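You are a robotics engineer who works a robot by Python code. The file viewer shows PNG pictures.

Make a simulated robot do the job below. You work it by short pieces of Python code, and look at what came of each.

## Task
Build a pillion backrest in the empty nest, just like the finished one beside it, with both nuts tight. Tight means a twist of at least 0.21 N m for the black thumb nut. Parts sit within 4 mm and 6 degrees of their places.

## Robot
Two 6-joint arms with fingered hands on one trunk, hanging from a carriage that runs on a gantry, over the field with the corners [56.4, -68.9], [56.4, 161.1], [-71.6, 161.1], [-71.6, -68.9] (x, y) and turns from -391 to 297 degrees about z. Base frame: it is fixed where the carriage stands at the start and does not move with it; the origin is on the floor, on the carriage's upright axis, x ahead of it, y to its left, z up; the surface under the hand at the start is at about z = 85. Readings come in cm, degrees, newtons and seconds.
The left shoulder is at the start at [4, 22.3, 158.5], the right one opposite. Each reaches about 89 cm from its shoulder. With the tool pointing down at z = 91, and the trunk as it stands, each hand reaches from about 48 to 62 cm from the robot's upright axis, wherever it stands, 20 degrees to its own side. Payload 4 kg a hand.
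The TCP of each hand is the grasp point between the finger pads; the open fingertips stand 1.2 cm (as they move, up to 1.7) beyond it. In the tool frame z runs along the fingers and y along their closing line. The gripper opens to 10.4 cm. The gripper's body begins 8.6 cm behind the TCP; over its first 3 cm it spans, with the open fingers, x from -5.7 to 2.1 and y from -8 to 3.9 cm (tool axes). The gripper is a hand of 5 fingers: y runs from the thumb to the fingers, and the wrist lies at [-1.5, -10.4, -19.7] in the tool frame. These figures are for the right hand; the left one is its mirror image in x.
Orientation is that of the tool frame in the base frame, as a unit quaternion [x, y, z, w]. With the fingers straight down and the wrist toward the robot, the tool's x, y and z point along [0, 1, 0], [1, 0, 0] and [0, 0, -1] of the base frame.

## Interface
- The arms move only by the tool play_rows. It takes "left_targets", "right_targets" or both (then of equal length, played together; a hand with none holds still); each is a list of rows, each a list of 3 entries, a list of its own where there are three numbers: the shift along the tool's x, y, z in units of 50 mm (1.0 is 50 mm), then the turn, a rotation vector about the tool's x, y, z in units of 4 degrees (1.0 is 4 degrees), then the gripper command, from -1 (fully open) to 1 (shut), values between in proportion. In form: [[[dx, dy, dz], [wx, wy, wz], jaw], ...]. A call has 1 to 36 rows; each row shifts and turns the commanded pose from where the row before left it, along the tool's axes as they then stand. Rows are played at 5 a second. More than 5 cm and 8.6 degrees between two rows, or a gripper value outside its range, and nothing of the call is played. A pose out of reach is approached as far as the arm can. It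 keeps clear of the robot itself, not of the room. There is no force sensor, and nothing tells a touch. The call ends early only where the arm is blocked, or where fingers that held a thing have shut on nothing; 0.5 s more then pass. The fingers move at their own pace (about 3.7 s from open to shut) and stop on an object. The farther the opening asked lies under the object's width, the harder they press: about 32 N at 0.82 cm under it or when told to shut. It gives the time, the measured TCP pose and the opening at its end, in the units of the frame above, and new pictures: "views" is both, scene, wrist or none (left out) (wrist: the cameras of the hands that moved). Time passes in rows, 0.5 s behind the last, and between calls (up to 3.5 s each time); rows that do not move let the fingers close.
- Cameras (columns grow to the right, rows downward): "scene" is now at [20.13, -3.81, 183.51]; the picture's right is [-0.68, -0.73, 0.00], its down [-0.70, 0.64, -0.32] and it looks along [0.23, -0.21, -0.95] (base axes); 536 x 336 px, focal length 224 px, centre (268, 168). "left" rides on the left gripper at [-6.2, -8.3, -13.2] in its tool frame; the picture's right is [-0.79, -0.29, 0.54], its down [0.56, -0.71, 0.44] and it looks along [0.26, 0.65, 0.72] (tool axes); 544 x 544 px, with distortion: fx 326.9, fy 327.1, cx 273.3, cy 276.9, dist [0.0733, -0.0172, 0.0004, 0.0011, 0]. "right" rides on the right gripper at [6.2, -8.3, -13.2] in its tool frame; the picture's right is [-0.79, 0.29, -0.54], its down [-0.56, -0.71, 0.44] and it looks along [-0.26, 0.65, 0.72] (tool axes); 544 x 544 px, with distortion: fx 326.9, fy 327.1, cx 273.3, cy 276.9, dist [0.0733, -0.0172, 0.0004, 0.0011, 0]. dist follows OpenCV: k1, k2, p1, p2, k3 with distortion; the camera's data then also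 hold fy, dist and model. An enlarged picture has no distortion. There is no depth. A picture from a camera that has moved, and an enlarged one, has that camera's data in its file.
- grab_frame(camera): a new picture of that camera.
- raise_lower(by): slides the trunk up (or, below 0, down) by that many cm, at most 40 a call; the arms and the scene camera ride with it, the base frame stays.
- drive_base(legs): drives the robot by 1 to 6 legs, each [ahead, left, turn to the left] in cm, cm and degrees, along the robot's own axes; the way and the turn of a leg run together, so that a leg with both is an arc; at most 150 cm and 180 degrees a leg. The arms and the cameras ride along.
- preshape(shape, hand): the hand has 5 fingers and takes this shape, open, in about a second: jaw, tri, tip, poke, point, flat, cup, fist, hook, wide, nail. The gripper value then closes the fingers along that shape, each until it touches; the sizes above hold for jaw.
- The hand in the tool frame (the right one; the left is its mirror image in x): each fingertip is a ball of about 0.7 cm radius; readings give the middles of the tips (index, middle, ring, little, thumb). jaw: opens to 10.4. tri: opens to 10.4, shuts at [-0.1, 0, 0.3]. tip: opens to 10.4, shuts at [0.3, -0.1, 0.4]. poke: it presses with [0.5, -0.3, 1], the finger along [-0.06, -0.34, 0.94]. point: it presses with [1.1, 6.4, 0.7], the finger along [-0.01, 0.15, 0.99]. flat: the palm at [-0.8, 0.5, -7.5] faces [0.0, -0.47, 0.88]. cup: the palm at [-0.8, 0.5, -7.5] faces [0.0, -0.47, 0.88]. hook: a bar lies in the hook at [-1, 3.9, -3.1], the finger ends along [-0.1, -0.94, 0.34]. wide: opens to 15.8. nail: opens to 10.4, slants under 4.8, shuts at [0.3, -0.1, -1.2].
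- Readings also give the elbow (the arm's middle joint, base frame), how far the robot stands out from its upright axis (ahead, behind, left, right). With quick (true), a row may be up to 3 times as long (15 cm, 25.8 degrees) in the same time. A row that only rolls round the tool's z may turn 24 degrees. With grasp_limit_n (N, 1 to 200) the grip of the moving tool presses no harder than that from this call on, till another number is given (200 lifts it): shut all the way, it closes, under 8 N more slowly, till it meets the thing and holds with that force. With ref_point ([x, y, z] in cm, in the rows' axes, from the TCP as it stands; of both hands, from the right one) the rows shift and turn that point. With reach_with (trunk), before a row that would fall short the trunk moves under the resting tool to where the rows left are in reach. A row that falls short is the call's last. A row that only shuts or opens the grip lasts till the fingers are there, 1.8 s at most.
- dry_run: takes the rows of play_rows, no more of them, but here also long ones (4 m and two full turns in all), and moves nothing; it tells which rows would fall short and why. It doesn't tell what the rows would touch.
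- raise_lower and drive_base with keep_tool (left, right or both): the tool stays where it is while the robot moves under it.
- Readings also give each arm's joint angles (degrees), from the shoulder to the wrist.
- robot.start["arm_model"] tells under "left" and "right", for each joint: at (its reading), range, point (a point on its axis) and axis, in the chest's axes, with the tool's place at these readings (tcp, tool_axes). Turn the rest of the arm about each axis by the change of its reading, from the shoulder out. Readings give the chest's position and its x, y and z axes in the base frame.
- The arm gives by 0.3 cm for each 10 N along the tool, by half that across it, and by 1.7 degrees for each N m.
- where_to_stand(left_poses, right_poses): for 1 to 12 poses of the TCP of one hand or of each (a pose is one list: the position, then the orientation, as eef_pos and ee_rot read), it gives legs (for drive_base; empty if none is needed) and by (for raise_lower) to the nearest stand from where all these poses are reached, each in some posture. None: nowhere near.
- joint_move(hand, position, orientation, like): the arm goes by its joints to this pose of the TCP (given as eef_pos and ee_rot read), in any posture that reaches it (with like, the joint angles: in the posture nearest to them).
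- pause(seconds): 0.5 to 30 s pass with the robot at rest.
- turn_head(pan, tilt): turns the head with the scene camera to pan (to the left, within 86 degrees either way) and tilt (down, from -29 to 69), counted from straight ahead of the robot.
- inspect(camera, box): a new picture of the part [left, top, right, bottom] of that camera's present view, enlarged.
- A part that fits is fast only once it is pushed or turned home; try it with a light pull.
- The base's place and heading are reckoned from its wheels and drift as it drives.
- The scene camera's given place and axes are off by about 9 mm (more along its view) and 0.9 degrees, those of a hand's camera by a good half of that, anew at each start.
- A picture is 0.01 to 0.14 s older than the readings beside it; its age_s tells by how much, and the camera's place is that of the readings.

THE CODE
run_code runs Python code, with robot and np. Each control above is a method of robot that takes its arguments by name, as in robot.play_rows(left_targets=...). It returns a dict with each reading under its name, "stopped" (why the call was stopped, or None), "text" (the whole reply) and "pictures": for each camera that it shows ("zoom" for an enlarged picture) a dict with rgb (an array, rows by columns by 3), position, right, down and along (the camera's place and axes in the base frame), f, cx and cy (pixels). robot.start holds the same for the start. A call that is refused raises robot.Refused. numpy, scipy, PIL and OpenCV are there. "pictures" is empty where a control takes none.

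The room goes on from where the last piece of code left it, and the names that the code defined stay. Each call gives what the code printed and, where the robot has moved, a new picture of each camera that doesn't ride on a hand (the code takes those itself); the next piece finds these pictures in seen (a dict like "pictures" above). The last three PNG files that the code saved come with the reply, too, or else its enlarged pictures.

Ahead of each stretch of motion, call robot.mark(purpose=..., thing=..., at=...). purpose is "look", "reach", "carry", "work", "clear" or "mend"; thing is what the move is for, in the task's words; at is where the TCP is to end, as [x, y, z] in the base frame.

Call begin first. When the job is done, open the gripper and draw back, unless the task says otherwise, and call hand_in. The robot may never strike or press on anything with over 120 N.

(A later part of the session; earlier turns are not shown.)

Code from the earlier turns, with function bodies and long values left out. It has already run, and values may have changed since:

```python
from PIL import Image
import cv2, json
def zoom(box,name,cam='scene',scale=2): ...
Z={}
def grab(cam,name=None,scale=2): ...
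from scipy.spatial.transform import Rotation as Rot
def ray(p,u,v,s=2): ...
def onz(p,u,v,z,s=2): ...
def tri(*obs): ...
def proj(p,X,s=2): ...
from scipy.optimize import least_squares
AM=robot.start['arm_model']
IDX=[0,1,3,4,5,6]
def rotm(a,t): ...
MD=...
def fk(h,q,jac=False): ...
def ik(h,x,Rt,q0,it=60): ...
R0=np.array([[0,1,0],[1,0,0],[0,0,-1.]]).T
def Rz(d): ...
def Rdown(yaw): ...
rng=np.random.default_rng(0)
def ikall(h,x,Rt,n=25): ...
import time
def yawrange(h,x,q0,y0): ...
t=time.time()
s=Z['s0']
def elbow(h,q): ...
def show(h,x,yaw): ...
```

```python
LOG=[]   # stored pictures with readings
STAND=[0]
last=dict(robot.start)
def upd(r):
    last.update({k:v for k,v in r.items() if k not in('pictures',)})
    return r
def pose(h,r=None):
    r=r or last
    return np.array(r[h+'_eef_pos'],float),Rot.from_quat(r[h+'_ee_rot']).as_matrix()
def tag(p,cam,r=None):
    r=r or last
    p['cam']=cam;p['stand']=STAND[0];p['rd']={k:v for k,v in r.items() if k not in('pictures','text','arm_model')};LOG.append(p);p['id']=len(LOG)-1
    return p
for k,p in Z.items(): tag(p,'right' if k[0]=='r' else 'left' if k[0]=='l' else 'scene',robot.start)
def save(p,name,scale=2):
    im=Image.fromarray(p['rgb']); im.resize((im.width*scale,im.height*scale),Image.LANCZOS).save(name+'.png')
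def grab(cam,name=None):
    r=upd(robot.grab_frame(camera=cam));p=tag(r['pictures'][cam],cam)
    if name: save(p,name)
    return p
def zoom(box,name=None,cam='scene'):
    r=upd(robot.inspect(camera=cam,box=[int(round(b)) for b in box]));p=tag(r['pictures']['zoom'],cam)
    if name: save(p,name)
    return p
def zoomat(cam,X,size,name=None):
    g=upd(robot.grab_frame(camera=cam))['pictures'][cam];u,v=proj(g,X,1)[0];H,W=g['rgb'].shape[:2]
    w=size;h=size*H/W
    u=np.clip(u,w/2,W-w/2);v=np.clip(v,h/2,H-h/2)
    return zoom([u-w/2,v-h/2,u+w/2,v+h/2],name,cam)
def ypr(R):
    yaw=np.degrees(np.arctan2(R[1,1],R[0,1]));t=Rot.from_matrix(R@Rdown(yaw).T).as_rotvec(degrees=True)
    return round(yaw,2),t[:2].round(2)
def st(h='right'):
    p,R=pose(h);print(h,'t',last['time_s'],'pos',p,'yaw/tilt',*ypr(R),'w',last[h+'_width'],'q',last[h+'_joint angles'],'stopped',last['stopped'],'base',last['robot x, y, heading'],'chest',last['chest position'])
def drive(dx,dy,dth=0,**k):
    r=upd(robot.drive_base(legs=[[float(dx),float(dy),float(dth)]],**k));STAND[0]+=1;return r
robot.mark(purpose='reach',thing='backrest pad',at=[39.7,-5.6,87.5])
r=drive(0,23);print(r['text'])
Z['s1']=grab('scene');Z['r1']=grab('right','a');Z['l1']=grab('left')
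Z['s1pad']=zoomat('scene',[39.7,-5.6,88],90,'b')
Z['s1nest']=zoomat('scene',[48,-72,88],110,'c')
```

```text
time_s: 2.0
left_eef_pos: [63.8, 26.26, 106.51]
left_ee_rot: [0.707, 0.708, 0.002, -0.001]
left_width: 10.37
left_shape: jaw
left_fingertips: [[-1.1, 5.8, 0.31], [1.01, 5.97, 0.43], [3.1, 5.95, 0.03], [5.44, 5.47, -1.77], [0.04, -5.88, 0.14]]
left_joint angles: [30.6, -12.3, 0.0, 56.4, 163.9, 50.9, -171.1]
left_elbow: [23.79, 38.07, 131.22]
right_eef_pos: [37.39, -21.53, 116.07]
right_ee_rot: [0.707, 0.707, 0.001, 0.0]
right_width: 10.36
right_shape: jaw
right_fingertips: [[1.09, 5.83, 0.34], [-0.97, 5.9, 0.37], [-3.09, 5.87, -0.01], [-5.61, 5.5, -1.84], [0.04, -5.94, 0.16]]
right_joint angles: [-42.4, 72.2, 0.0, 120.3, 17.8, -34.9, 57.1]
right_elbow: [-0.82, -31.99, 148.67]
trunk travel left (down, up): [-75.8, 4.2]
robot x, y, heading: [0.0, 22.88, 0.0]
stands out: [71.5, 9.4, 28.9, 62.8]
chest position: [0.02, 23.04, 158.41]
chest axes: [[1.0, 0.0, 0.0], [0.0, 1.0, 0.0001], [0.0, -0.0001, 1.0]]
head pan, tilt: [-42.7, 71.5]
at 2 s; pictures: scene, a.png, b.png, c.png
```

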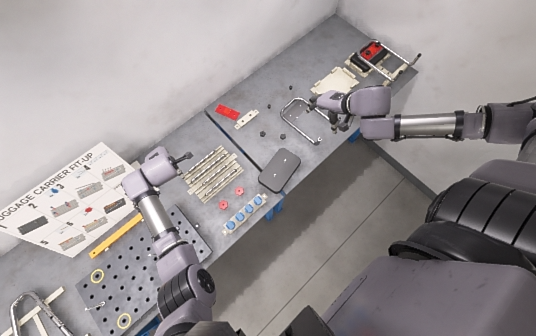

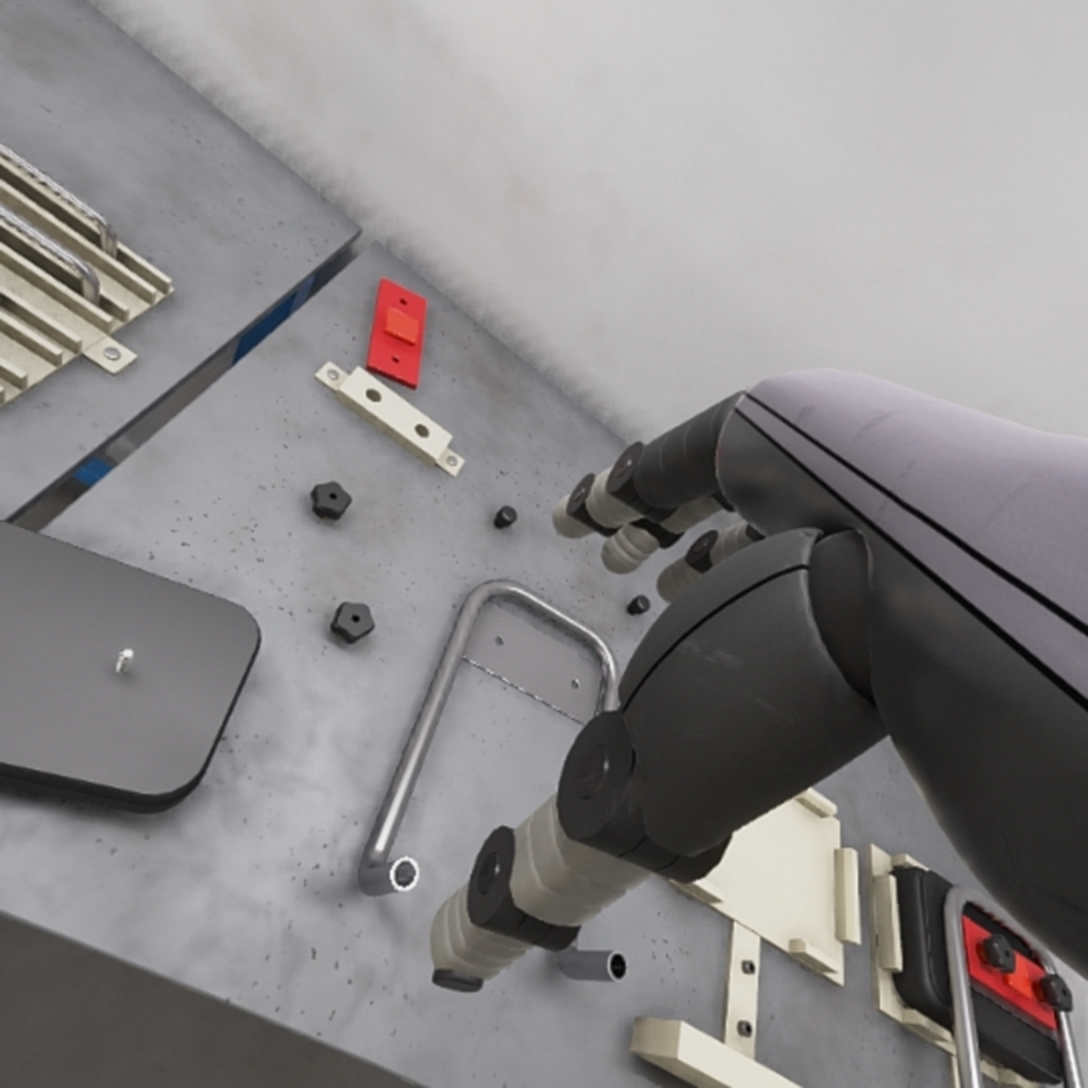

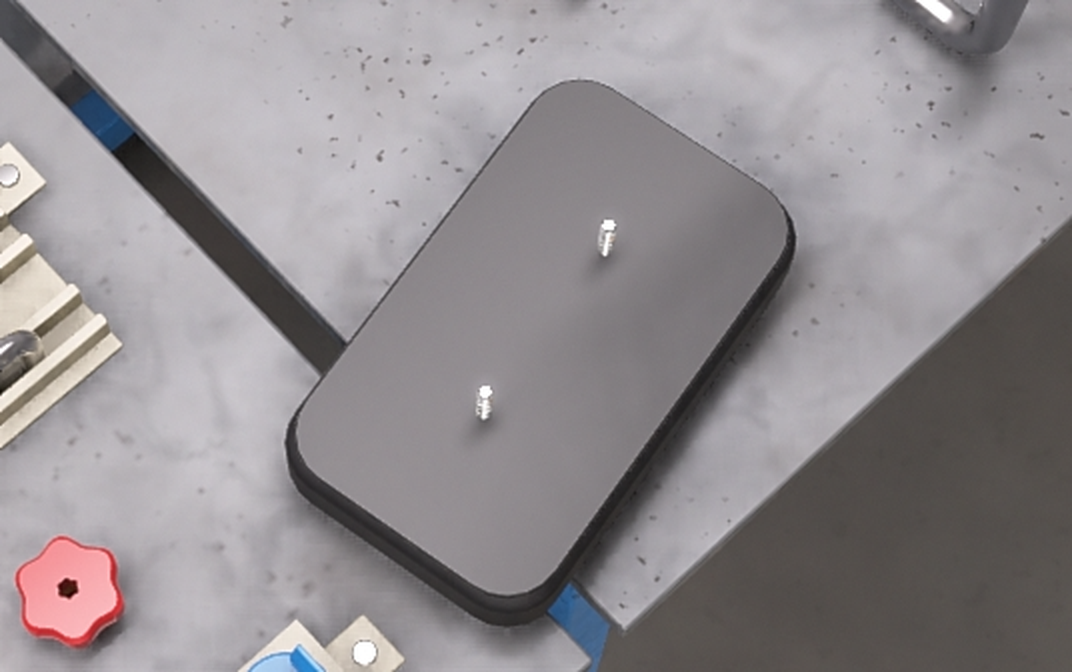

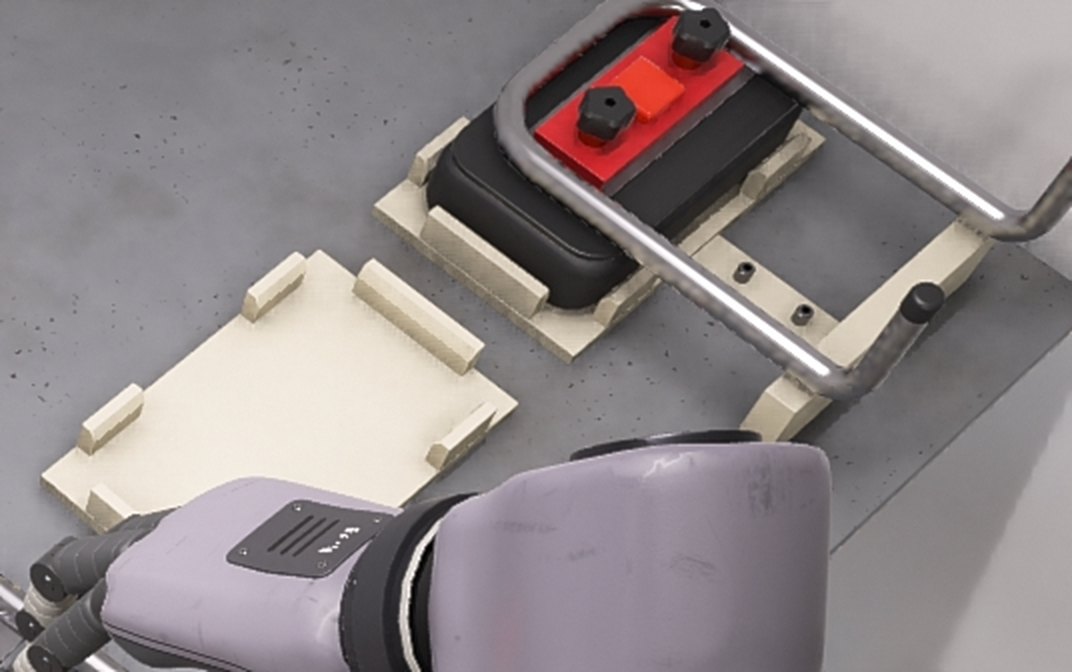

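```python
X0,X1,Y0,Y1,RES=28.,90.,-100.,2.,0.04
def grid(z,x0=X0,x1=X1,y0=Y0,y1=Y1,res=RES):
    xs=np.arange(x1,x0,-res);ys=np.arange(y1,y0,-res)
    G=np.stack(np.broadcast_arrays(xs[:,None],ys[None,:],z),-1).astype(np.float32);return G
def ortho(ps,z=85,**k):
    if isinstance(ps,dict): ps=[ps]
    G=grid(z,**k);out=np.zeros(G.shape,np.uint8);M=np.zeros(G.shape[:2],bool)
    for p in sorted(ps,key=lambda p:p['f']):
        F=G.reshape(-1,3);uv=proj(p,F,1).reshape(G.shape[0],G.shape[1],2).astype(np.float32)
        D=F-p['position'];front=((D@p['along'])>0.45*np.linalg.norm(D,axis=1)).reshape(G.shape[:2])
        H,W=p['rgb'].shape[:2];m=front&(uv[...,0]>1)&(uv[...,0]<W-2)&(uv[...,1]>1)&(uv[...,1]<H-2)
        o=cv2.remap(p['rgb'],uv[...,0],uv[...,1],cv2.INTER_CUBIC);out[m]=o[m];M|=m
    return out,M
def sweep(cam,n=None):
    g=grab(cam);H,W=g['rgb'].shape[:2];n=n or (5 if cam=='scene' else 3)
    F=grid(85,res=1.5).reshape(-1,3);D=F-g['position'];F=F[(D@g['along'])>0.5*np.linalg.norm(D,axis=1)];uv=proj(g,F,1);out=[]
    for i in range(n):
        for j in range(n):
            b=[max(0,W*i/n-2),max(0,H*j/n-2),min(W,W*(i+1)/n+2),min(H,H*(j+1)/n+2)]
            if cam=='right' and i==n-1 and j==1: continue
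            if cam=='left' and i==0 and j==1: continue
            if ((uv[:,0]>b[0])&(uv[:,0]<b[2])&(uv[:,1]>b[1])&(uv[:,1]<b[3])).sum()>(25 if cam=='scene' else 8): out.append(zoom(b,None,cam))
    return out
t=time.time()
SW={}
SW['s0']=[Z[k] for k in ('a','b','c','d','n')];SW['r0']=[Z[k] for k in ('r0','ra','rb','rc')];SW['l0']=[Z['l0']]
SW['s1']=sweep('scene');SW['r1']=sweep('right');SW['l1']=sweep('left')
print(time.time()-t,[len(v) for v in SW.values()],last['time_s'])
for p in SW['r1'][:3]: print(p['position'],p['along'].round(4).tolist(),p['f'],p['cx'],p['cy'])
OR={k:ortho(v) for k,v in SW.items()}
print(time.time()-t)
for k,n in (('s1','a'),('r1','b')): Image.fromarray(OR[k][0]).resize((1275,775),Image.LANCZOS).save(n+'.png')
```

```text
4.652608156204224 [5, 4, 1, 7, 7, 1] 2.0
[ 28.77 -15.35 129.3 ] [0.6467, -0.2589, -0.7174] 1011.8 812.5 822.1
[ 28.77 -15.35 129.3 ] [0.6467, -0.2589, -0.7174] 966.4 789.3 286.1
[ 28.77 -15.35 129.3 ] [0.6467, -0.2589, -0.7174] 1011.8 812.8 -249.0
code10:10: RuntimeWarning: overflow encountered in cast
  F=G.reshape(-1,3);uv=proj(p,F,1).reshape(G.shape[0],G.shape[1],2).astype(np.float32)
12.191223382949829
at 2 s; pictures: a.png, b.png
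```

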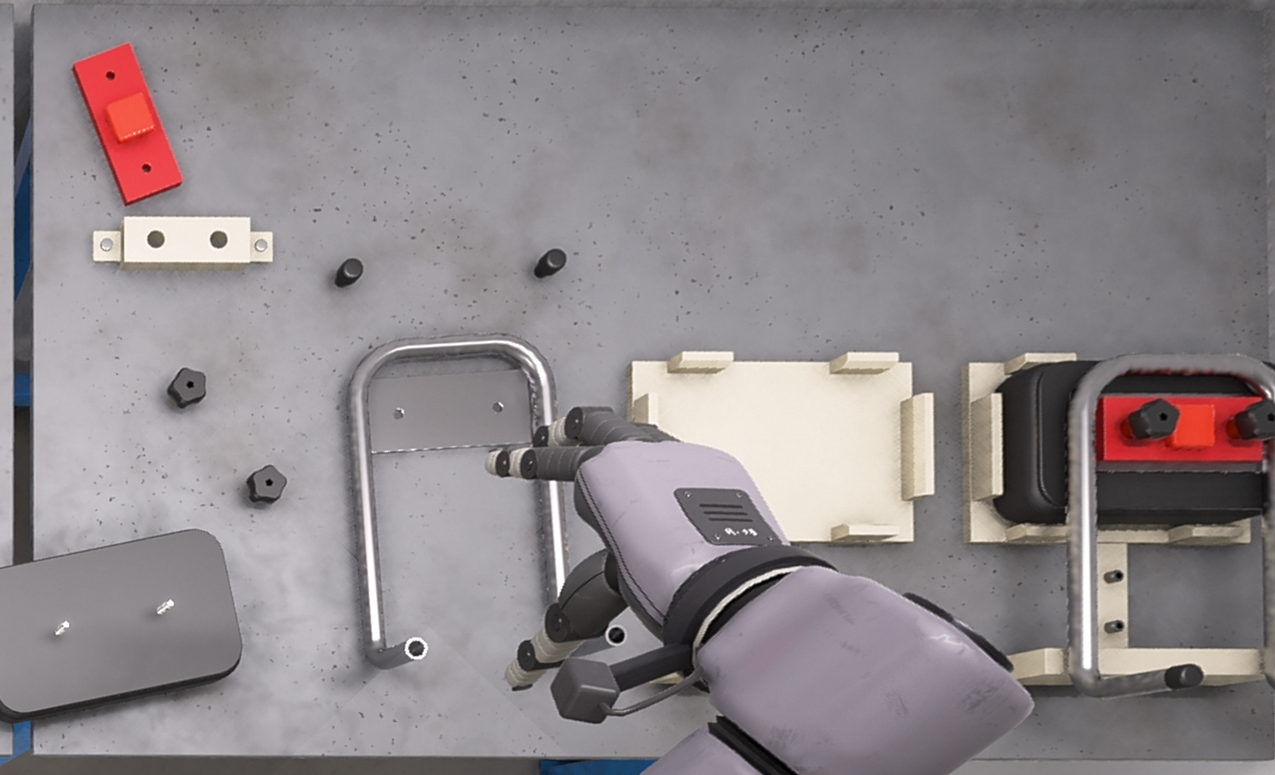

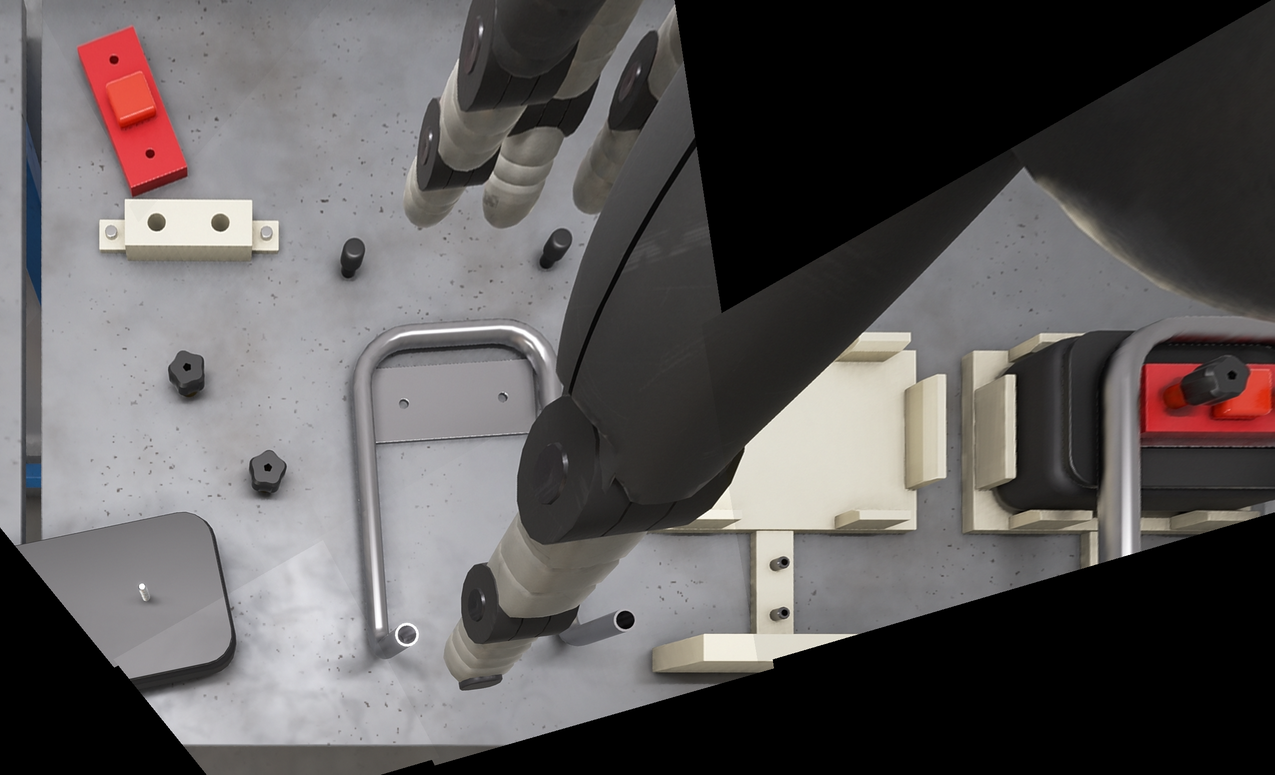

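```python
import warnings;warnings.filterwarnings('ignore')
VIEWS={};MATCH=[]
CAL=dict(scene=np.zeros(6),left=np.zeros(6),right=np.zeros(6),zt=85.,stand={0:np.zeros(3)},view={})
def camR(p): return Rot.from_matrix(np.c_[p['right'],p['down'],p['along']]).as_matrix()
def rv(d): return Rot.from_rotvec(np.radians(d)).as_matrix()
def standT(s,c,cal=None):
    cal=cal or CAL
    while s not in cal['stand']: s-=1
    d=cal['stand'][s];Q=Rz(d[2]);c=np.array([c[0],c[1],0.]);return Q,c-Q@c+[d[0],d[1],0]
def corr(p,cal=None,world=True):
    cal=cal or CAL
    if '_R' not in p: p['_R']=camR(p)
    R=p['_R'];m=cal[p['cam']]+cal['view'].get(p.get('view'),0);o=p['position']+R@m[:3];R=R@rv(m[3:])
    if world:
        Q,t=standT(p['stand'],p['rd']['chest position'],cal);o=Q@o+t;R=Q@R
    q=dict(p);q.update(position=o,right=R[:,0],down=R[:,1],along=R[:,2]);return q
def hp(im,M):
    g=np.log(cv2.cvtColor(im,cv2.COLOR_RGB2GRAY).astype(np.float32)+20)
    h=cv2.GaussianBlur(g,(0,0),1.6)-cv2.GaussianBlur(g,(0,0),6)
    b=cv2.GaussianBlur(cv2.medianBlur(cv2.cvtColor(im,cv2.COLOR_RGB2GRAY),15).astype(np.float32),(0,0),1.5)
    e=np.hypot(cv2.Sobel(b,cv2.CV_32F,1,0),cv2.Sobel(b,cv2.CV_32F,0,1))/8
    ok=(M&(e<1.6)&(b>70)).astype(np.uint8);ok=cv2.erode(ok,np.ones((21,21),np.uint8))>0
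    return h*ok,ok
def addview(name,ps):
    for p in ps: p['view']=name
    cs=[corr(p) for p in ps];im,M=ortho(cs,CAL['zt']);h,ok=hp(im,M)
    VIEWS[name]=dict(p=ps[0],ps=ps,c=cs[0],z=CAL['zt'],im=im,h=h,ok=ok)
def match(a,b,S=45,P=36):
    A,B=VIEWS[a],VIEWS[b];pa=[];pb=[];H,W=A['h'].shape
    for i in range(P+S,H-P-S,40):
        for j in range(P+S,W-P-S,40):
            if A['ok'][i-P:i+P,j-P:j+P].mean()<0.6 or B['ok'][i-P:i+P,j-P:j+P].mean()<0.5: continue
            c=cv2.matchTemplate(B['h'][i-P-S:i+P+S,j-P-S:j+P+S],A['h'][i-P:i+P,j-P:j+P],cv2.TM_CCORR_NORMED)
            _,mx,_,(u,v)=cv2.minMaxLoc(c)
            if mx<0.6 or mx>0.9999 or min(u,v)<1 or max(u,v)>2*S-1: continue
            du=0.5*(c[v,u-1]-c[v,u+1])/(c[v,u-1]-2*mx+c[v,u+1]);dv=0.5*(c[v-1,u]-c[v+1,u])/(c[v-1,u]-2*mx+c[v+1,u])
            pa.append((i,j));pb.append((i+v+dv-S,j+u+du-S))
    if len(pa)<10: return 0
    pa=np.array(pa,float);pb=np.array(pb);Hm,inl=cv2.findHomography(pa,pb,cv2.RANSAC,1.5)
    inl=inl.ravel()>0
    if inl.sum()<10: return 0
    idx=rng.permutation(np.where(inl)[0])[:60]
    def dirs(V,px):
        X=np.c_[X1-px[:,0]*RES,Y1-px[:,1]*RES,np.full(len(px),V['z'])];return (X-V['c']['position'])@np.c_[V['c']['right'],V['c']['down'],V['c']['along']]
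    MATCH.append((a,b,dirs(A,pa[idx]),dirs(B,pb[idx])));return int(inl.sum())
ZT=[85.,0.3]
EXTRA=[]
def ba(verbose=True):
    names=[n for n in VIEWS if any(n in m[:2] for m in MATCH)];stands=sorted({VIEWS[n]['p']['stand'] for n in names}-{0})
    def unpack(x):
        c=dict(scene=x[0:6],left=x[6:12],right=x[12:18],zt=x[18],stand={0:np.zeros(3)},view={});k=19
        for s in stands: c['stand'][s]=x[k:k+3];k+=3
        for n in names: c['view'][n]=x[k:k+6];k+=6
        return c
    def gs(s):
        while s not in CAL['stand']: s-=1
        return CAL['stand'][s]
    x0=np.concatenate([CAL['scene'],CAL['left'],CAL['right'],[CAL['zt']]]+[gs(s) for s in stands]+[CAL['view'].get(n,np.zeros(6)) for n in names])
    def res(x,rep=False):
        c=unpack(x);C={n:corr(VIEWS[n]['p'],c) for n in names};out=[]
        def hit(n,d):
            q=C[n];D=d@np.array([q['right'],q['down'],q['along']]);return q['position'][:2]+D[:,:2]*((c['zt']-q['position'][2])/D[:,2:3])
        for a,b,da,db in MATCH: out.append((hit(a,da)-hit(b,db)).ravel()/0.04)
        if rep: return np.sqrt(np.mean(np.concatenate(out)**2))*0.04
        out+=[c['scene']/[.6,.6,1,.6,.6,.6],c['left']/[.35,.35,.5,.35,.35,.35],c['right']/[.35,.35,.5,.35,.35,.35],[(c['zt']-ZT[0])/ZT[1]]]
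        prev=np.zeros(3)
        for s in stands: out.append((c['stand'][s]-prev)/[.4,.4,.3]);prev=c['stand'][s]
        for n in names: out.append(c['view'][n]/[.05,.05,.05,.08,.08,.08])
        for f in EXTRA: out.append(f(c))
        return np.concatenate(out)
    s=least_squares(res,x0,method='lm',x_scale=1.0,max_nfev=len(x0)*6);CAL.update(unpack(s.x));sd=unpack(np.sqrt(np.diag(np.linalg.inv(s.jac.T@s.jac))))
    if verbose:
        print('rms',round(res(s.x,True),3),'zt',round(CAL['zt'],2),round(sd['zt'],2))
        for k in('scene','left','right'): print(k,CAL[k],'sd',sd[k])
        for k in stands[-3:]: print('stand',k,CAL['stand'][k],sd['stand'][k])
        for k in names[-4:]: print('view',k,CAL['view'][k])
t=time.time()
for k in ('s0','r0','l0','s1','r1'): addview(k,SW[k])
for a,b in [('s1','s0'),('s1','r0'),('s1','r1'),('s1','l0'),('r1','r0'),('s0','r0'),('s0','r1'),('r1','l0')]: print(a,b,match(a,b))
ba();print(time.time()-t)
def T(*obs): return tri(*[(corr(o[0]),)+tuple(o[1:]) for o in obs])
def P(p,u,v,z): return onz(corr(p),u,v,z)
print('stud top',T((Z['d'],540,225),(Z['s1pad'],608,225),(Z['r1'],128,654)))
print('stud top2',T((Z['d'],406,400),(Z['s1pad'],485,391)))
print('stud base',T((Z['d'],546,241),(Z['s1pad'],605,251),(Z['r1'],120,668)))
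```

```text
s1 s0 470
s1 r0 257
s1 r1 449
s1 l0 27
r1 r0 188
s0 r0 235
s0 r1 347
r1 l0 80
rms 0.015 zt 85.07 0.26
scene [ 0.73  0.11  0.64  0.68 -0.58  0.02] sd [0.27 0.25 0.54 0.07 0.1  0.21]
left [ 0.1  -0.03  0.22 -0.39  0.36  0.12] sd [0.27 0.24 0.26 0.16 0.16 0.17]
right [-0.1  -0.27 -0.14  0.05  0.29 -0.05] sd [0.26 0.24 0.29 0.13 0.11 0.16]
stand 1 [ 0.1  -0.15  0.06] [0.11 0.15 0.07]
view r0 [-0.03 -0.02 -0.05  0.02 -0.02  0.04]
view l0 [ 0.   -0.    0.   -0.02  0.02  0.01]
view s1 [-0.01  0.04 -0.02  0.02  0.04  0.03]
view r1 [ 0.02  0.01  0.05 -0.01  0.03 -0.05]
9.886378526687622
stud top (array([ 41.43, -10.23,  91.4 ]), np.float64(0.05))
stud top2 (array([39.85, -2.49, 91.33]), np.float64(0.03))
stud base (array([ 41.31, -10.11,  89.22]), np.float64(0.05))
at 2 s; pictures: none, as the robot has not moved
```

```python
from scipy.interpolate import PchipInterpolator
CMD={h:list(pose(h)) for h in('left','right')};GR={'left':-1.,'right':-1.}
CMD['right'][1]=Rdown(0)
def sync(h): CMD[h]=list(pose(h))
def traj(h,wps,v=3.5,w=7.5,n=None,start=None):
    p0,Rs=start or CMD[h];P_=np.array([p0]+[np.array(x[0],float) for x in wps]);Rs_=[Rs]+[x[1] for x in wps]
    dr=[Rot.from_matrix(Rs_[i+1]@Rs_[i].T).as_rotvec() for i in range(len(wps))]
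    L=np.array([max(np.linalg.norm(P_[i+1]-P_[i])/v,np.degrees(np.linalg.norm(dr[i]))/w,1e-3) for i in range(len(wps))]);s=np.r_[0,np.cumsum(L)]
    n=n or int(np.ceil(s[-1]*1.05))+(2 if s[-1]>2 else 1)
    sp=np.ones(n)
    if n>=5: sp[0]=sp[-1]=0.4;sp[1]=sp[-2]=0.8
    elif n>=3: sp[0]=sp[-1]=0.6
    ts=np.cumsum(sp)/sp.sum()*s[-1];f=PchipInterpolator(s,P_);out=[]
    for t in ts:
        i=min(np.searchsorted(s,t,'right')-1,len(wps)-1);out.append((f(t),Rot.from_rotvec(dr[i]*(t-s[i])/L[i]).as_matrix()@Rs_[i]))
    return out
def torows(h,tr,g=None):
    p,R=CMD[h];rows=[];g=GR[h] if g is None else g
    for k,(p2,R2) in enumerate(tr):
        rows.append([(R.T@(p2-p)/5).tolist(),(Rot.from_matrix(R.T@R2).as_rotvec(degrees=True)/4).tolist(),float(g[k] if np.ndim(g) else g)]);p,R=p2,R2
    return rows
def play(trs,g=None,dry=False,**k):
    a={h+'_targets':torows(h,tr,g.get(h) if isinstance(g,dict) else g) for h,tr in trs.items()}
    if dry: r=robot.dry_run(**a);print(r['text']);return r
    r=upd(robot.play_rows(**a,**k))
    for h,tr in trs.items():
        CMD[h]=list(tr[-1]);GR[h]=a[h+'_targets'][-1][2]
        if r['stopped']: sync(h)
    if r['stopped']: print('STOPPED',r['stopped'])
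    return r
def go(h,wps,g=None,v=3.5,w=7.5,n=None,**k): return play({h:traj(h,wps,v,w,n)},g,**k)
def chest():
    return np.array(last['chest position']),np.array(last['chest axes']).T
def simq(h,tr,q=None,c=None,every=3):
    q=np.array(last[h+'_joint angles'] if q is None else q,float);c0,A=chest();c0=c0 if c is None else np.array(c)
    for i,(p,R) in enumerate(tr):
        q,e=ik(h,A.T@(p-c0),A.T@R,q)
        if i%every==0 or i==len(tr)-1 or e: print(i,p,q.round(0),round(e,2))
    return q
tr=traj('right',[([40.6,-6.3,97],Rdown(11.5))]);simq('right',tr,every=1)
play({'right':tr+traj('right',[([40.6,-6.3,87.3],Rdown(11.5))],start=tr[-1])},dry=True)
im,_=ortho([corr(Z['d'])],89,x0=30,x1=52,y0=-20,y1=8,res=0.025);Image.fromarray(im).save('a.png')
```

```text
0 [ 37.54 -20.8  115.16] [-35.  61.   0. 121.  24. -42.  41.] 0
1 [ 37.85 -19.35 113.35] [-28.  50.   0. 120.  26. -49.  28.] 0
2 [ 38.23 -17.54 111.08] [-24.  40.   0. 118.  25. -53.  18.] 0
3 [ 38.61 -15.73 108.81] [-21.  32.   0. 115.  23. -54.  11.] 0
4 [ 39.   -13.92 106.53] [-19.  25.   0. 112.  21. -55.   4.] 0
5 [ 39.38 -12.1  104.26] [-17.  20.   0. 108.  20. -54.  -1.] 0
6 [ 39.76 -10.29 101.99] [-15.  15.   0. 104.  18. -52.  -6.] 0
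7 [40.14 -8.48 99.72] [-13.  11.   0. 100.  17. -50. -10.] 0
8 [40.45 -7.03 97.91] [-12.   9.   0.  96.  16. -48. -13.] 0
9 [40.6 -6.3 97. ] [-11.   7.   0.  94.  16. -47. -15.] 0
every row is in reach
right fingertips at the last pose, as now bent (base frame): [[46.0, -4.1, 87.0], [46.5, -6.1, 86.9], [46.9, -8.2, 87.3], [47.0, -10.6, 89.1], [34.7, -7.5, 87.1]]
at 2 s; pictures: scene, a.png
```

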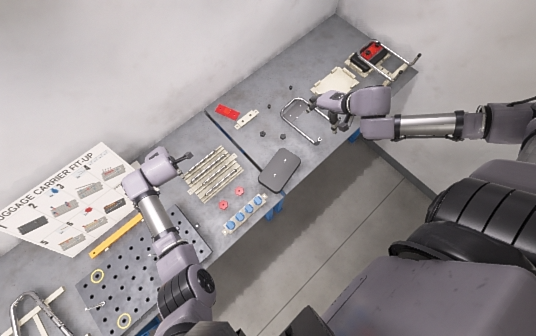

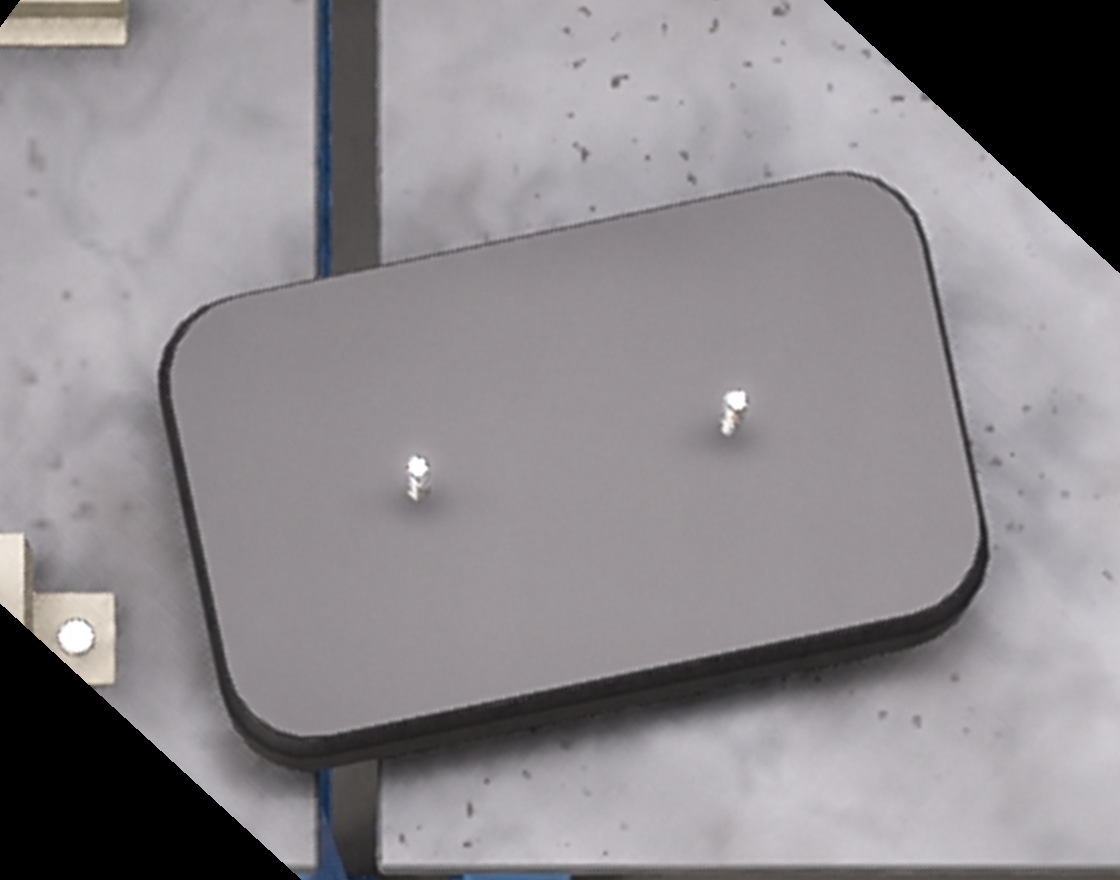

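```python
robot.mark(purpose='reach',thing='backrest pad',at=[40.5,-6.2,87.2])
upd(robot.preshape(shape='wide',hand='right'))
go('right',[([40.5,-6.2,94],Rdown(11.5))],g=-0.9);st();print(last['right_fingertips'])
Z['r2']=grab('right','a');SW['r2']=sweep('right');addview('r2',SW['r2'])
for a in('s1','r1','s0'): print(match(a,'r2'))
ba()
Z['s2']=zoomat('scene',[40.5,-6.2,90],90,'b')
```

```text
right t 6.2 pos [40.37 -6.13 94.  ] yaw/tilt 11.45 [0.23 0.1 ] w 15.2 q [-9.8, 6.6, 0.0, 87.6, 17.3, -42.0, -17.2] stopped None base [-0.03, 23.02, -0.1] chest [0.15, 23.05, 158.45]
[[1.33, 8.16, -1.3], [-1.01, 8.17, -1.24], [-3.46, 8.2, -1.6], [-5.96, 7.56, -3.68], [0.05, -8.39, -1.29]]
49
67
34
rms 0.014 zt 84.89 0.22
scene [ 0.61  0.19  0.08  0.69 -0.54  0.1 ] sd [0.21 0.21 0.28 0.07 0.09 0.17]
left [-0.11 -0.06  0.33 -0.33  0.4   0.19] sd [0.23 0.23 0.24 0.15 0.15 0.15]
right [-0.03 -0.26 -0.32 -0.04  0.34 -0.01] sd [0.2  0.2  0.23 0.11 0.09 0.13]
stand 1 [0.14 0.02 0.05] [0.1  0.09 0.07]
view l0 [-0.   -0.    0.   -0.02  0.02  0.01]
view s1 [-0.01  0.04 -0.02  0.01  0.04  0.02]
view r1 [ 0.02  0.01  0.07  0.01  0.01 -0.03]
view r2 [ 0.   -0.   -0.03 -0.05  0.03 -0.03]
at 6 s; pictures: scene, a.png, b.png
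```

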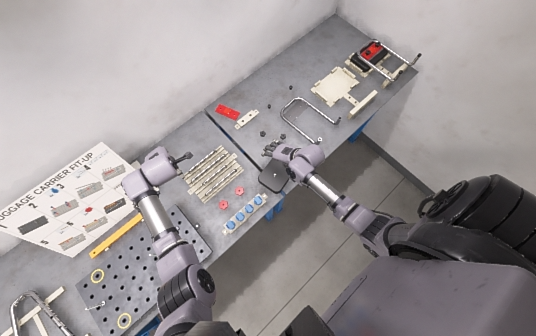

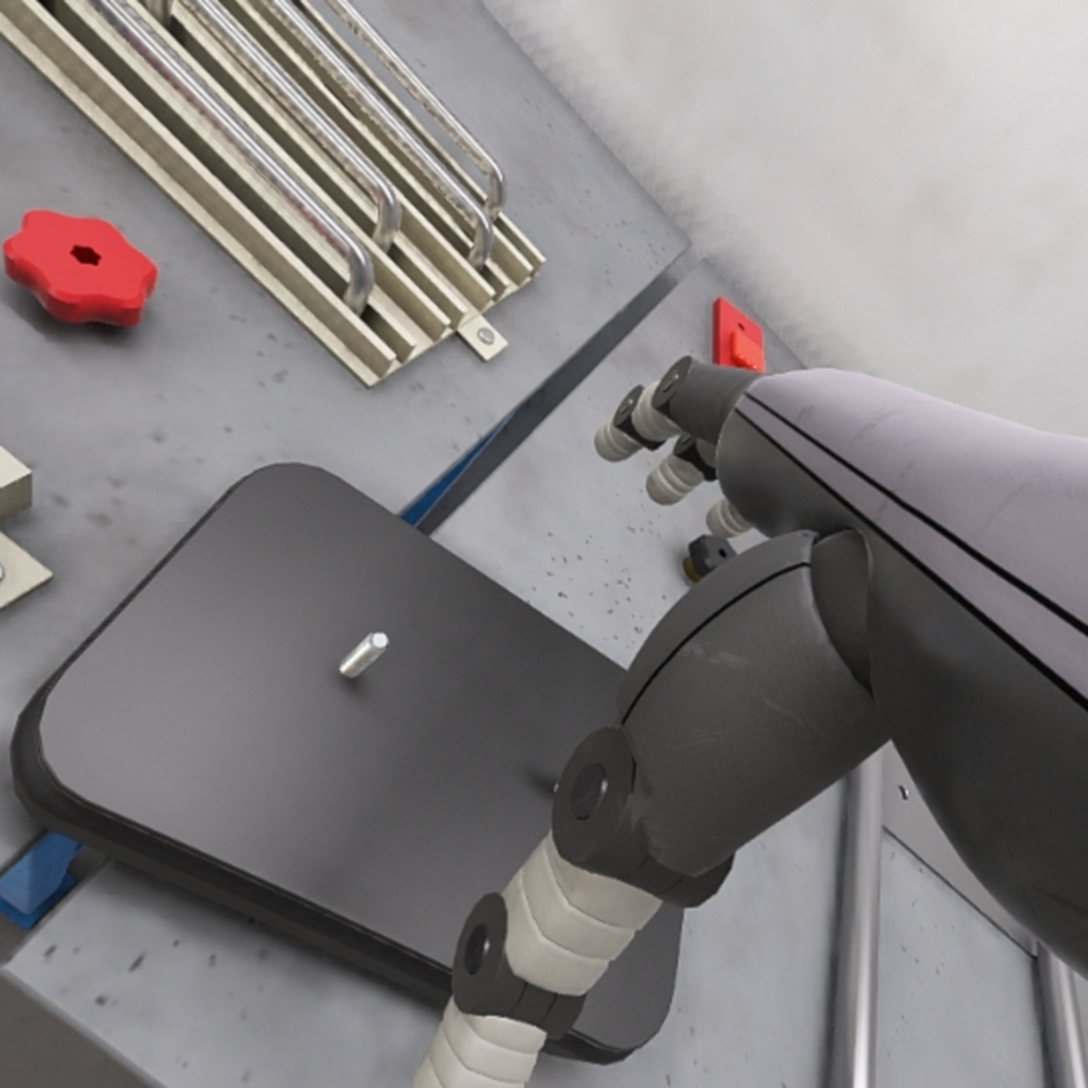

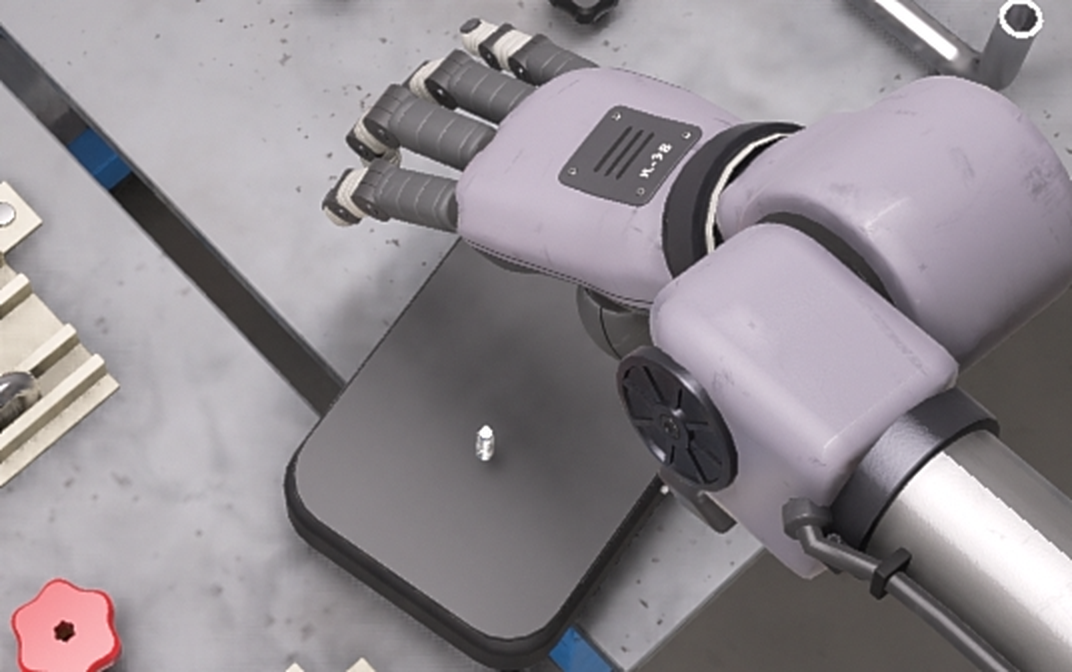

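```python
SW['s2']=sweep('scene');addview('s2',SW['s2'])
print([match(a,'s2') for a in('s1','r1','r0')])
print('stud',T((Z['d'],406,400),(Z['s1pad'],485,391),(Z['r2'],379,638)))
go('right',[([40.5,-6.2,86.9],Rdown(11.5))],g=-0.75,v=2.2);st();print(last['right_fingertips'])
def grip(h,g,n=1,**k):
    r=upd(robot.play_rows(**{h+'_targets':[[[0,0,0],[0,0,0],float(g)]]*n},**k));GR[h]=g;return r
grip('right',0.,2);st();print(last['right_fingertips'])
Z['r3']=grab('right','a')
```

```text
[517, 402, 287]
stud (array([39.85, -2.25, 91.34]), np.float64(0.05))
right t 7.9 pos [40.66 -6.33 87.12] yaw/tilt 11.29 [0.01 0.73] w 13.76 q [-3.4, 5.6, 0.0, 68.7, 22.0, -30.9, -24.6] stopped None base [-0.03, 23.02, -0.1] chest [0.17, 23.05, 158.47]
[[1.31, 7.5, -0.79], [-1.04, 7.68, -0.74], [-3.31, 7.59, -1.12], [-5.84, 6.98, -3.06], [0.13, -8.02, -0.96]]
right t 9.4 pos [40.6  -6.25 87.05] yaw/tilt 11.45 [-0.06 -0.25] w 12.05 q [-3.6, 5.6, 0.0, 68.7, 22.5, -29.8, -25.3] stopped None base [-0.03, 23.02, -0.1] chest [0.17, 23.05, 158.46]
[[1.15, 6.51, -0.03], [-0.96, 6.14, 0.31], [-3.15, 6.06, -0.06], [-5.48, 5.7, -2.0], [0.02, -7.35, -0.54]]
at 9 s; pictures: scene, a.png
```

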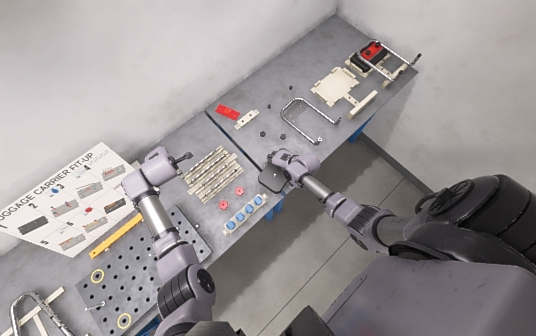

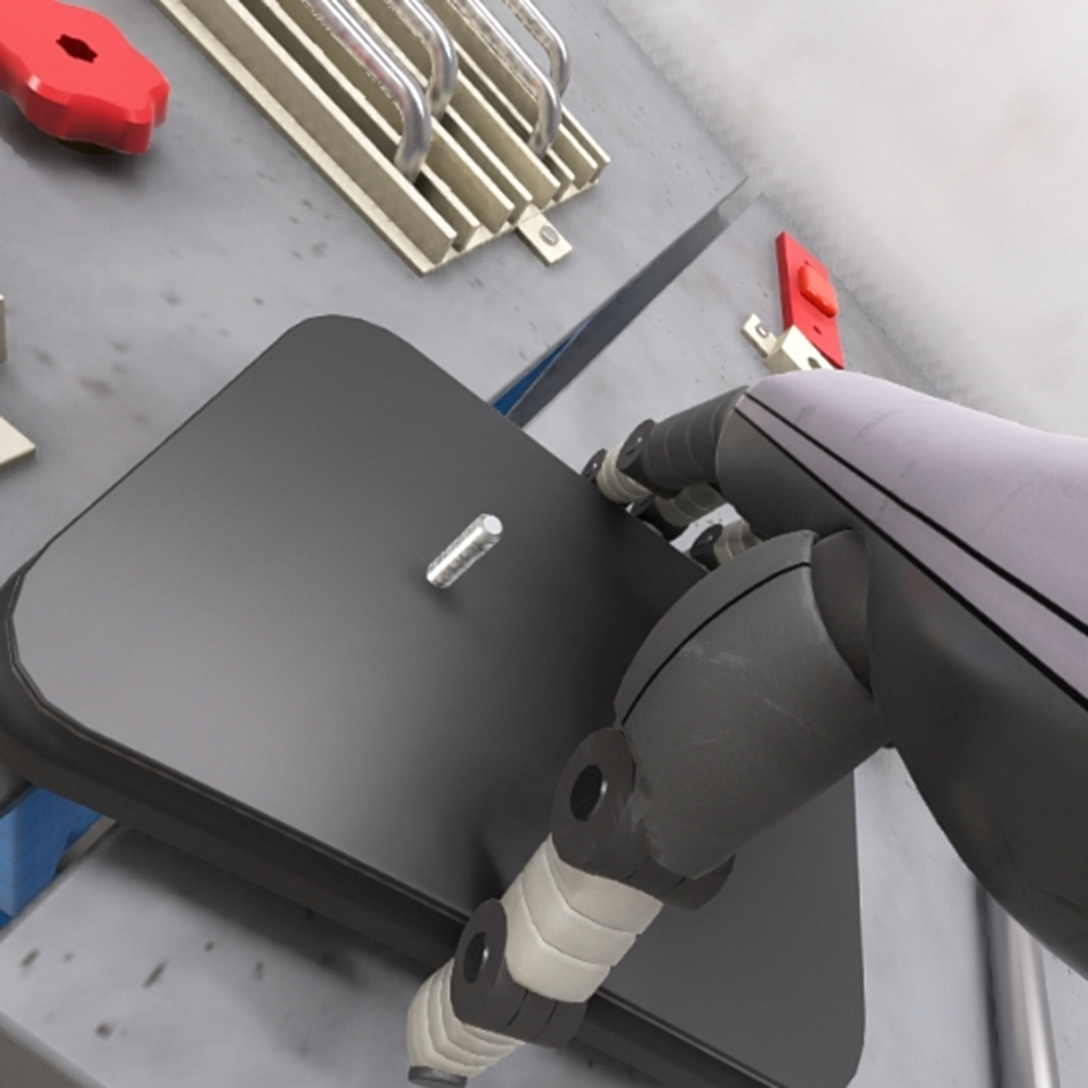

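```python
robot.mark(purpose='carry',thing='backrest pad',at=[54,-59.5,87.7])
go('right',[([40.5,-6.2,89.5],Rdown(11.5)),([42,-7.5,97],Rdown(0))],v=2.2,w=4);st();print(last['right_fingertips'])
Z['r4']=grab('right','a')
def orth(ps,z,x0,x1,y0,y1,name=None,res=None,step=2):
    if isinstance(ps,dict): ps=[ps]
    res=res or max(x1-x0,y1-y0)/1100
    im,_=ortho([corr(p) for p in ps],z,x0=x0,x1=x1,y0=y0,y1=y1,res=res);o=im.copy()
    for x in np.arange(np.ceil(x0/step)*step,x1,step):
        v=int(round((x1-x)/res));cv2.line(o,(0,v),(o.shape[1],v),(0,255,255),1);cv2.putText(im,f'{x:g}',(2,v-2),0,0.45,(255,255,0),1);cv2.putText(o,f'{x:g}',(2,v-2),0,0.45,(255,255,0),1)
    for y in np.arange(np.ceil(y0/step)*step,y1,step):
        u=int(round((y1-y)/res));cv2.line(o,(u,0),(u,o.shape[0]),(0,255,255),1);cv2.putText(im,f'{y:g}',(u+2,12),0,0.45,(255,255,0),1);cv2.putText(o,f'{y:g}',(u+2,12),0,0.45,(255,255,0),1)
    im=cv2.addWeighted(im,0.7,o,0.3,0)
    if name: Image.fromarray(im).save(name+'.png')
    return im
print('nest corner',T((Z['b'],682,178),(Z['r0'],402,719),(Z['n'],385,521)))
print('nest corner2',T((Z['s1nest'],518,402),(Z['r1'],845,979)))
orth(SW['s2'],85.5,34,64,-74,-44,'b',res=0.03)
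```

```text
STOPPED stopped in row 6 (right hand): the held thing left the tool; the commanded pose is now the measured one
right t 10.9 pos [41.08 -6.9  94.84] yaw/tilt 3.56 [ 0.01 -0.16] w 8.52 q [-9.6, 5.5, 0.0, 87.8, 9.0, -41.3, -5.7] stopped stopped in row 6 (right hand): the held thing left the tool; the commanded pose is now the measured one base [-0.03, 23.02, -0.1] chest [0.15, 23.06, 158.45]
[[1.07, 4.77, 0.39], [-1.12, 4.66, 0.39], [-2.96, 5.02, 0.17], [-5.25, 4.61, -1.36], [0.03, -5.22, 0.3]]
nest corner (array([ 47.84, -48.8 ,  85.95]), np.float64(0.03))
nest corner2 (array([ 47.82, -70.18,  86.68]), np.float64(0.15))
at 11 s; pictures: scene, a.png, b.png
```

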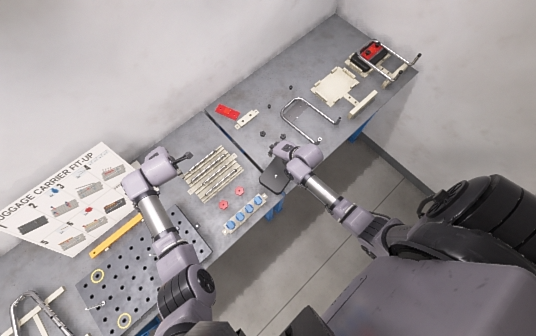

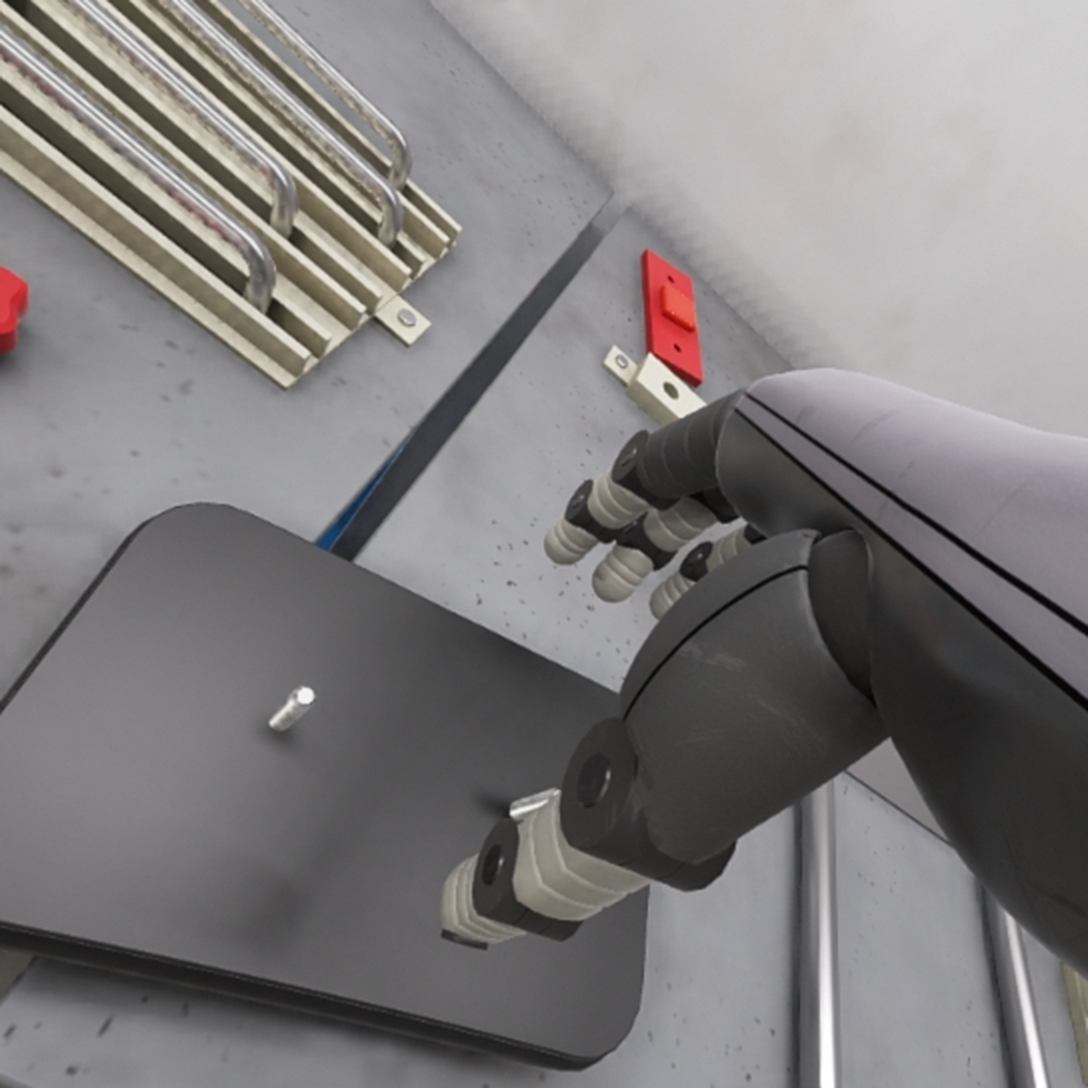

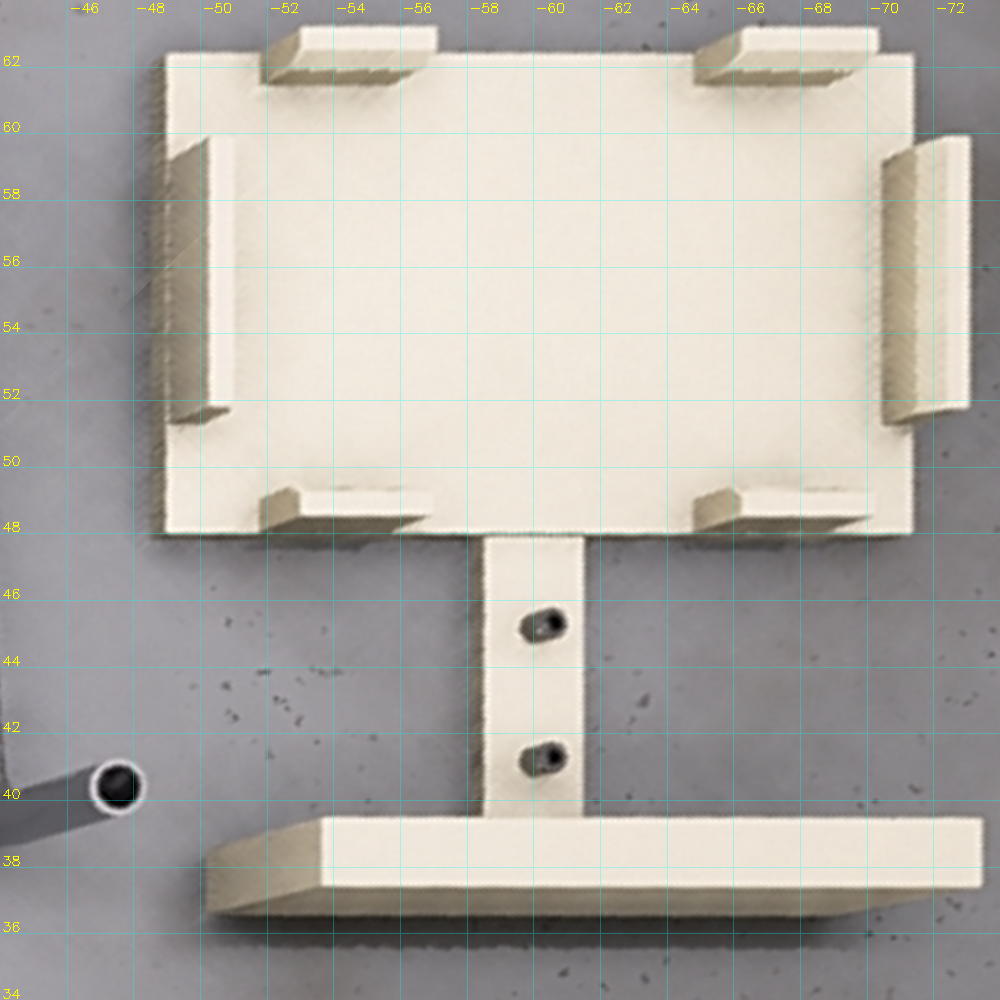

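```python
Z['s3']=zoomat('scene',[40.5,-6.2,90],90)
a=orth(Z['r3'],89,32,50,-14,6,res=0.036);b=orth(Z['r4'],89,32,50,-14,6,res=0.036);c=orth(Z['r2'],89,32,50,-14,6,res=0.036);d=orth(Z['s3'],89,32,50,-14,6,res=0.036)
Image.fromarray(np.vstack([np.hstack([c,a]),np.hstack([b,d])])).save('a.png')
Z['r4z']=zoom([150,330,360,540],'b','right')
Z['fin']=zoomat('scene',[54,-76,88],60,'c')
# thumb joint discs at start (jaw open)
p0,Rr=pose('right',robot.start)
for n,o in dict(ip=((Z['n'],769,459),(Z['r0'],490,873)),mcp=((Z['n'],762,389),(Z['r0'],592,772)),tip=((Z['n'],789,492),(Z['r0'],465,945)),idip=((Z['n'],487,262),(Z['r0'],579,495)),ipip=((Z['n'],521,235),(Z['r0'],626,465))).items():
    X,e=T(*o);print(n,Rr.T@(X-p0),e)
```

```text
ip [ 0.87 -5.   -1.93] 0.01
mcp [ 1.33 -4.   -5.2 ] 0.0
tip [-0.38 -5.64  0.78] 0.01
idip [ 1.59  5.57 -1.07] 0.02
ipip [ 1.72  4.62 -3.68] 0.0
at 11 s; pictures: a.png, b.png, c.png
```

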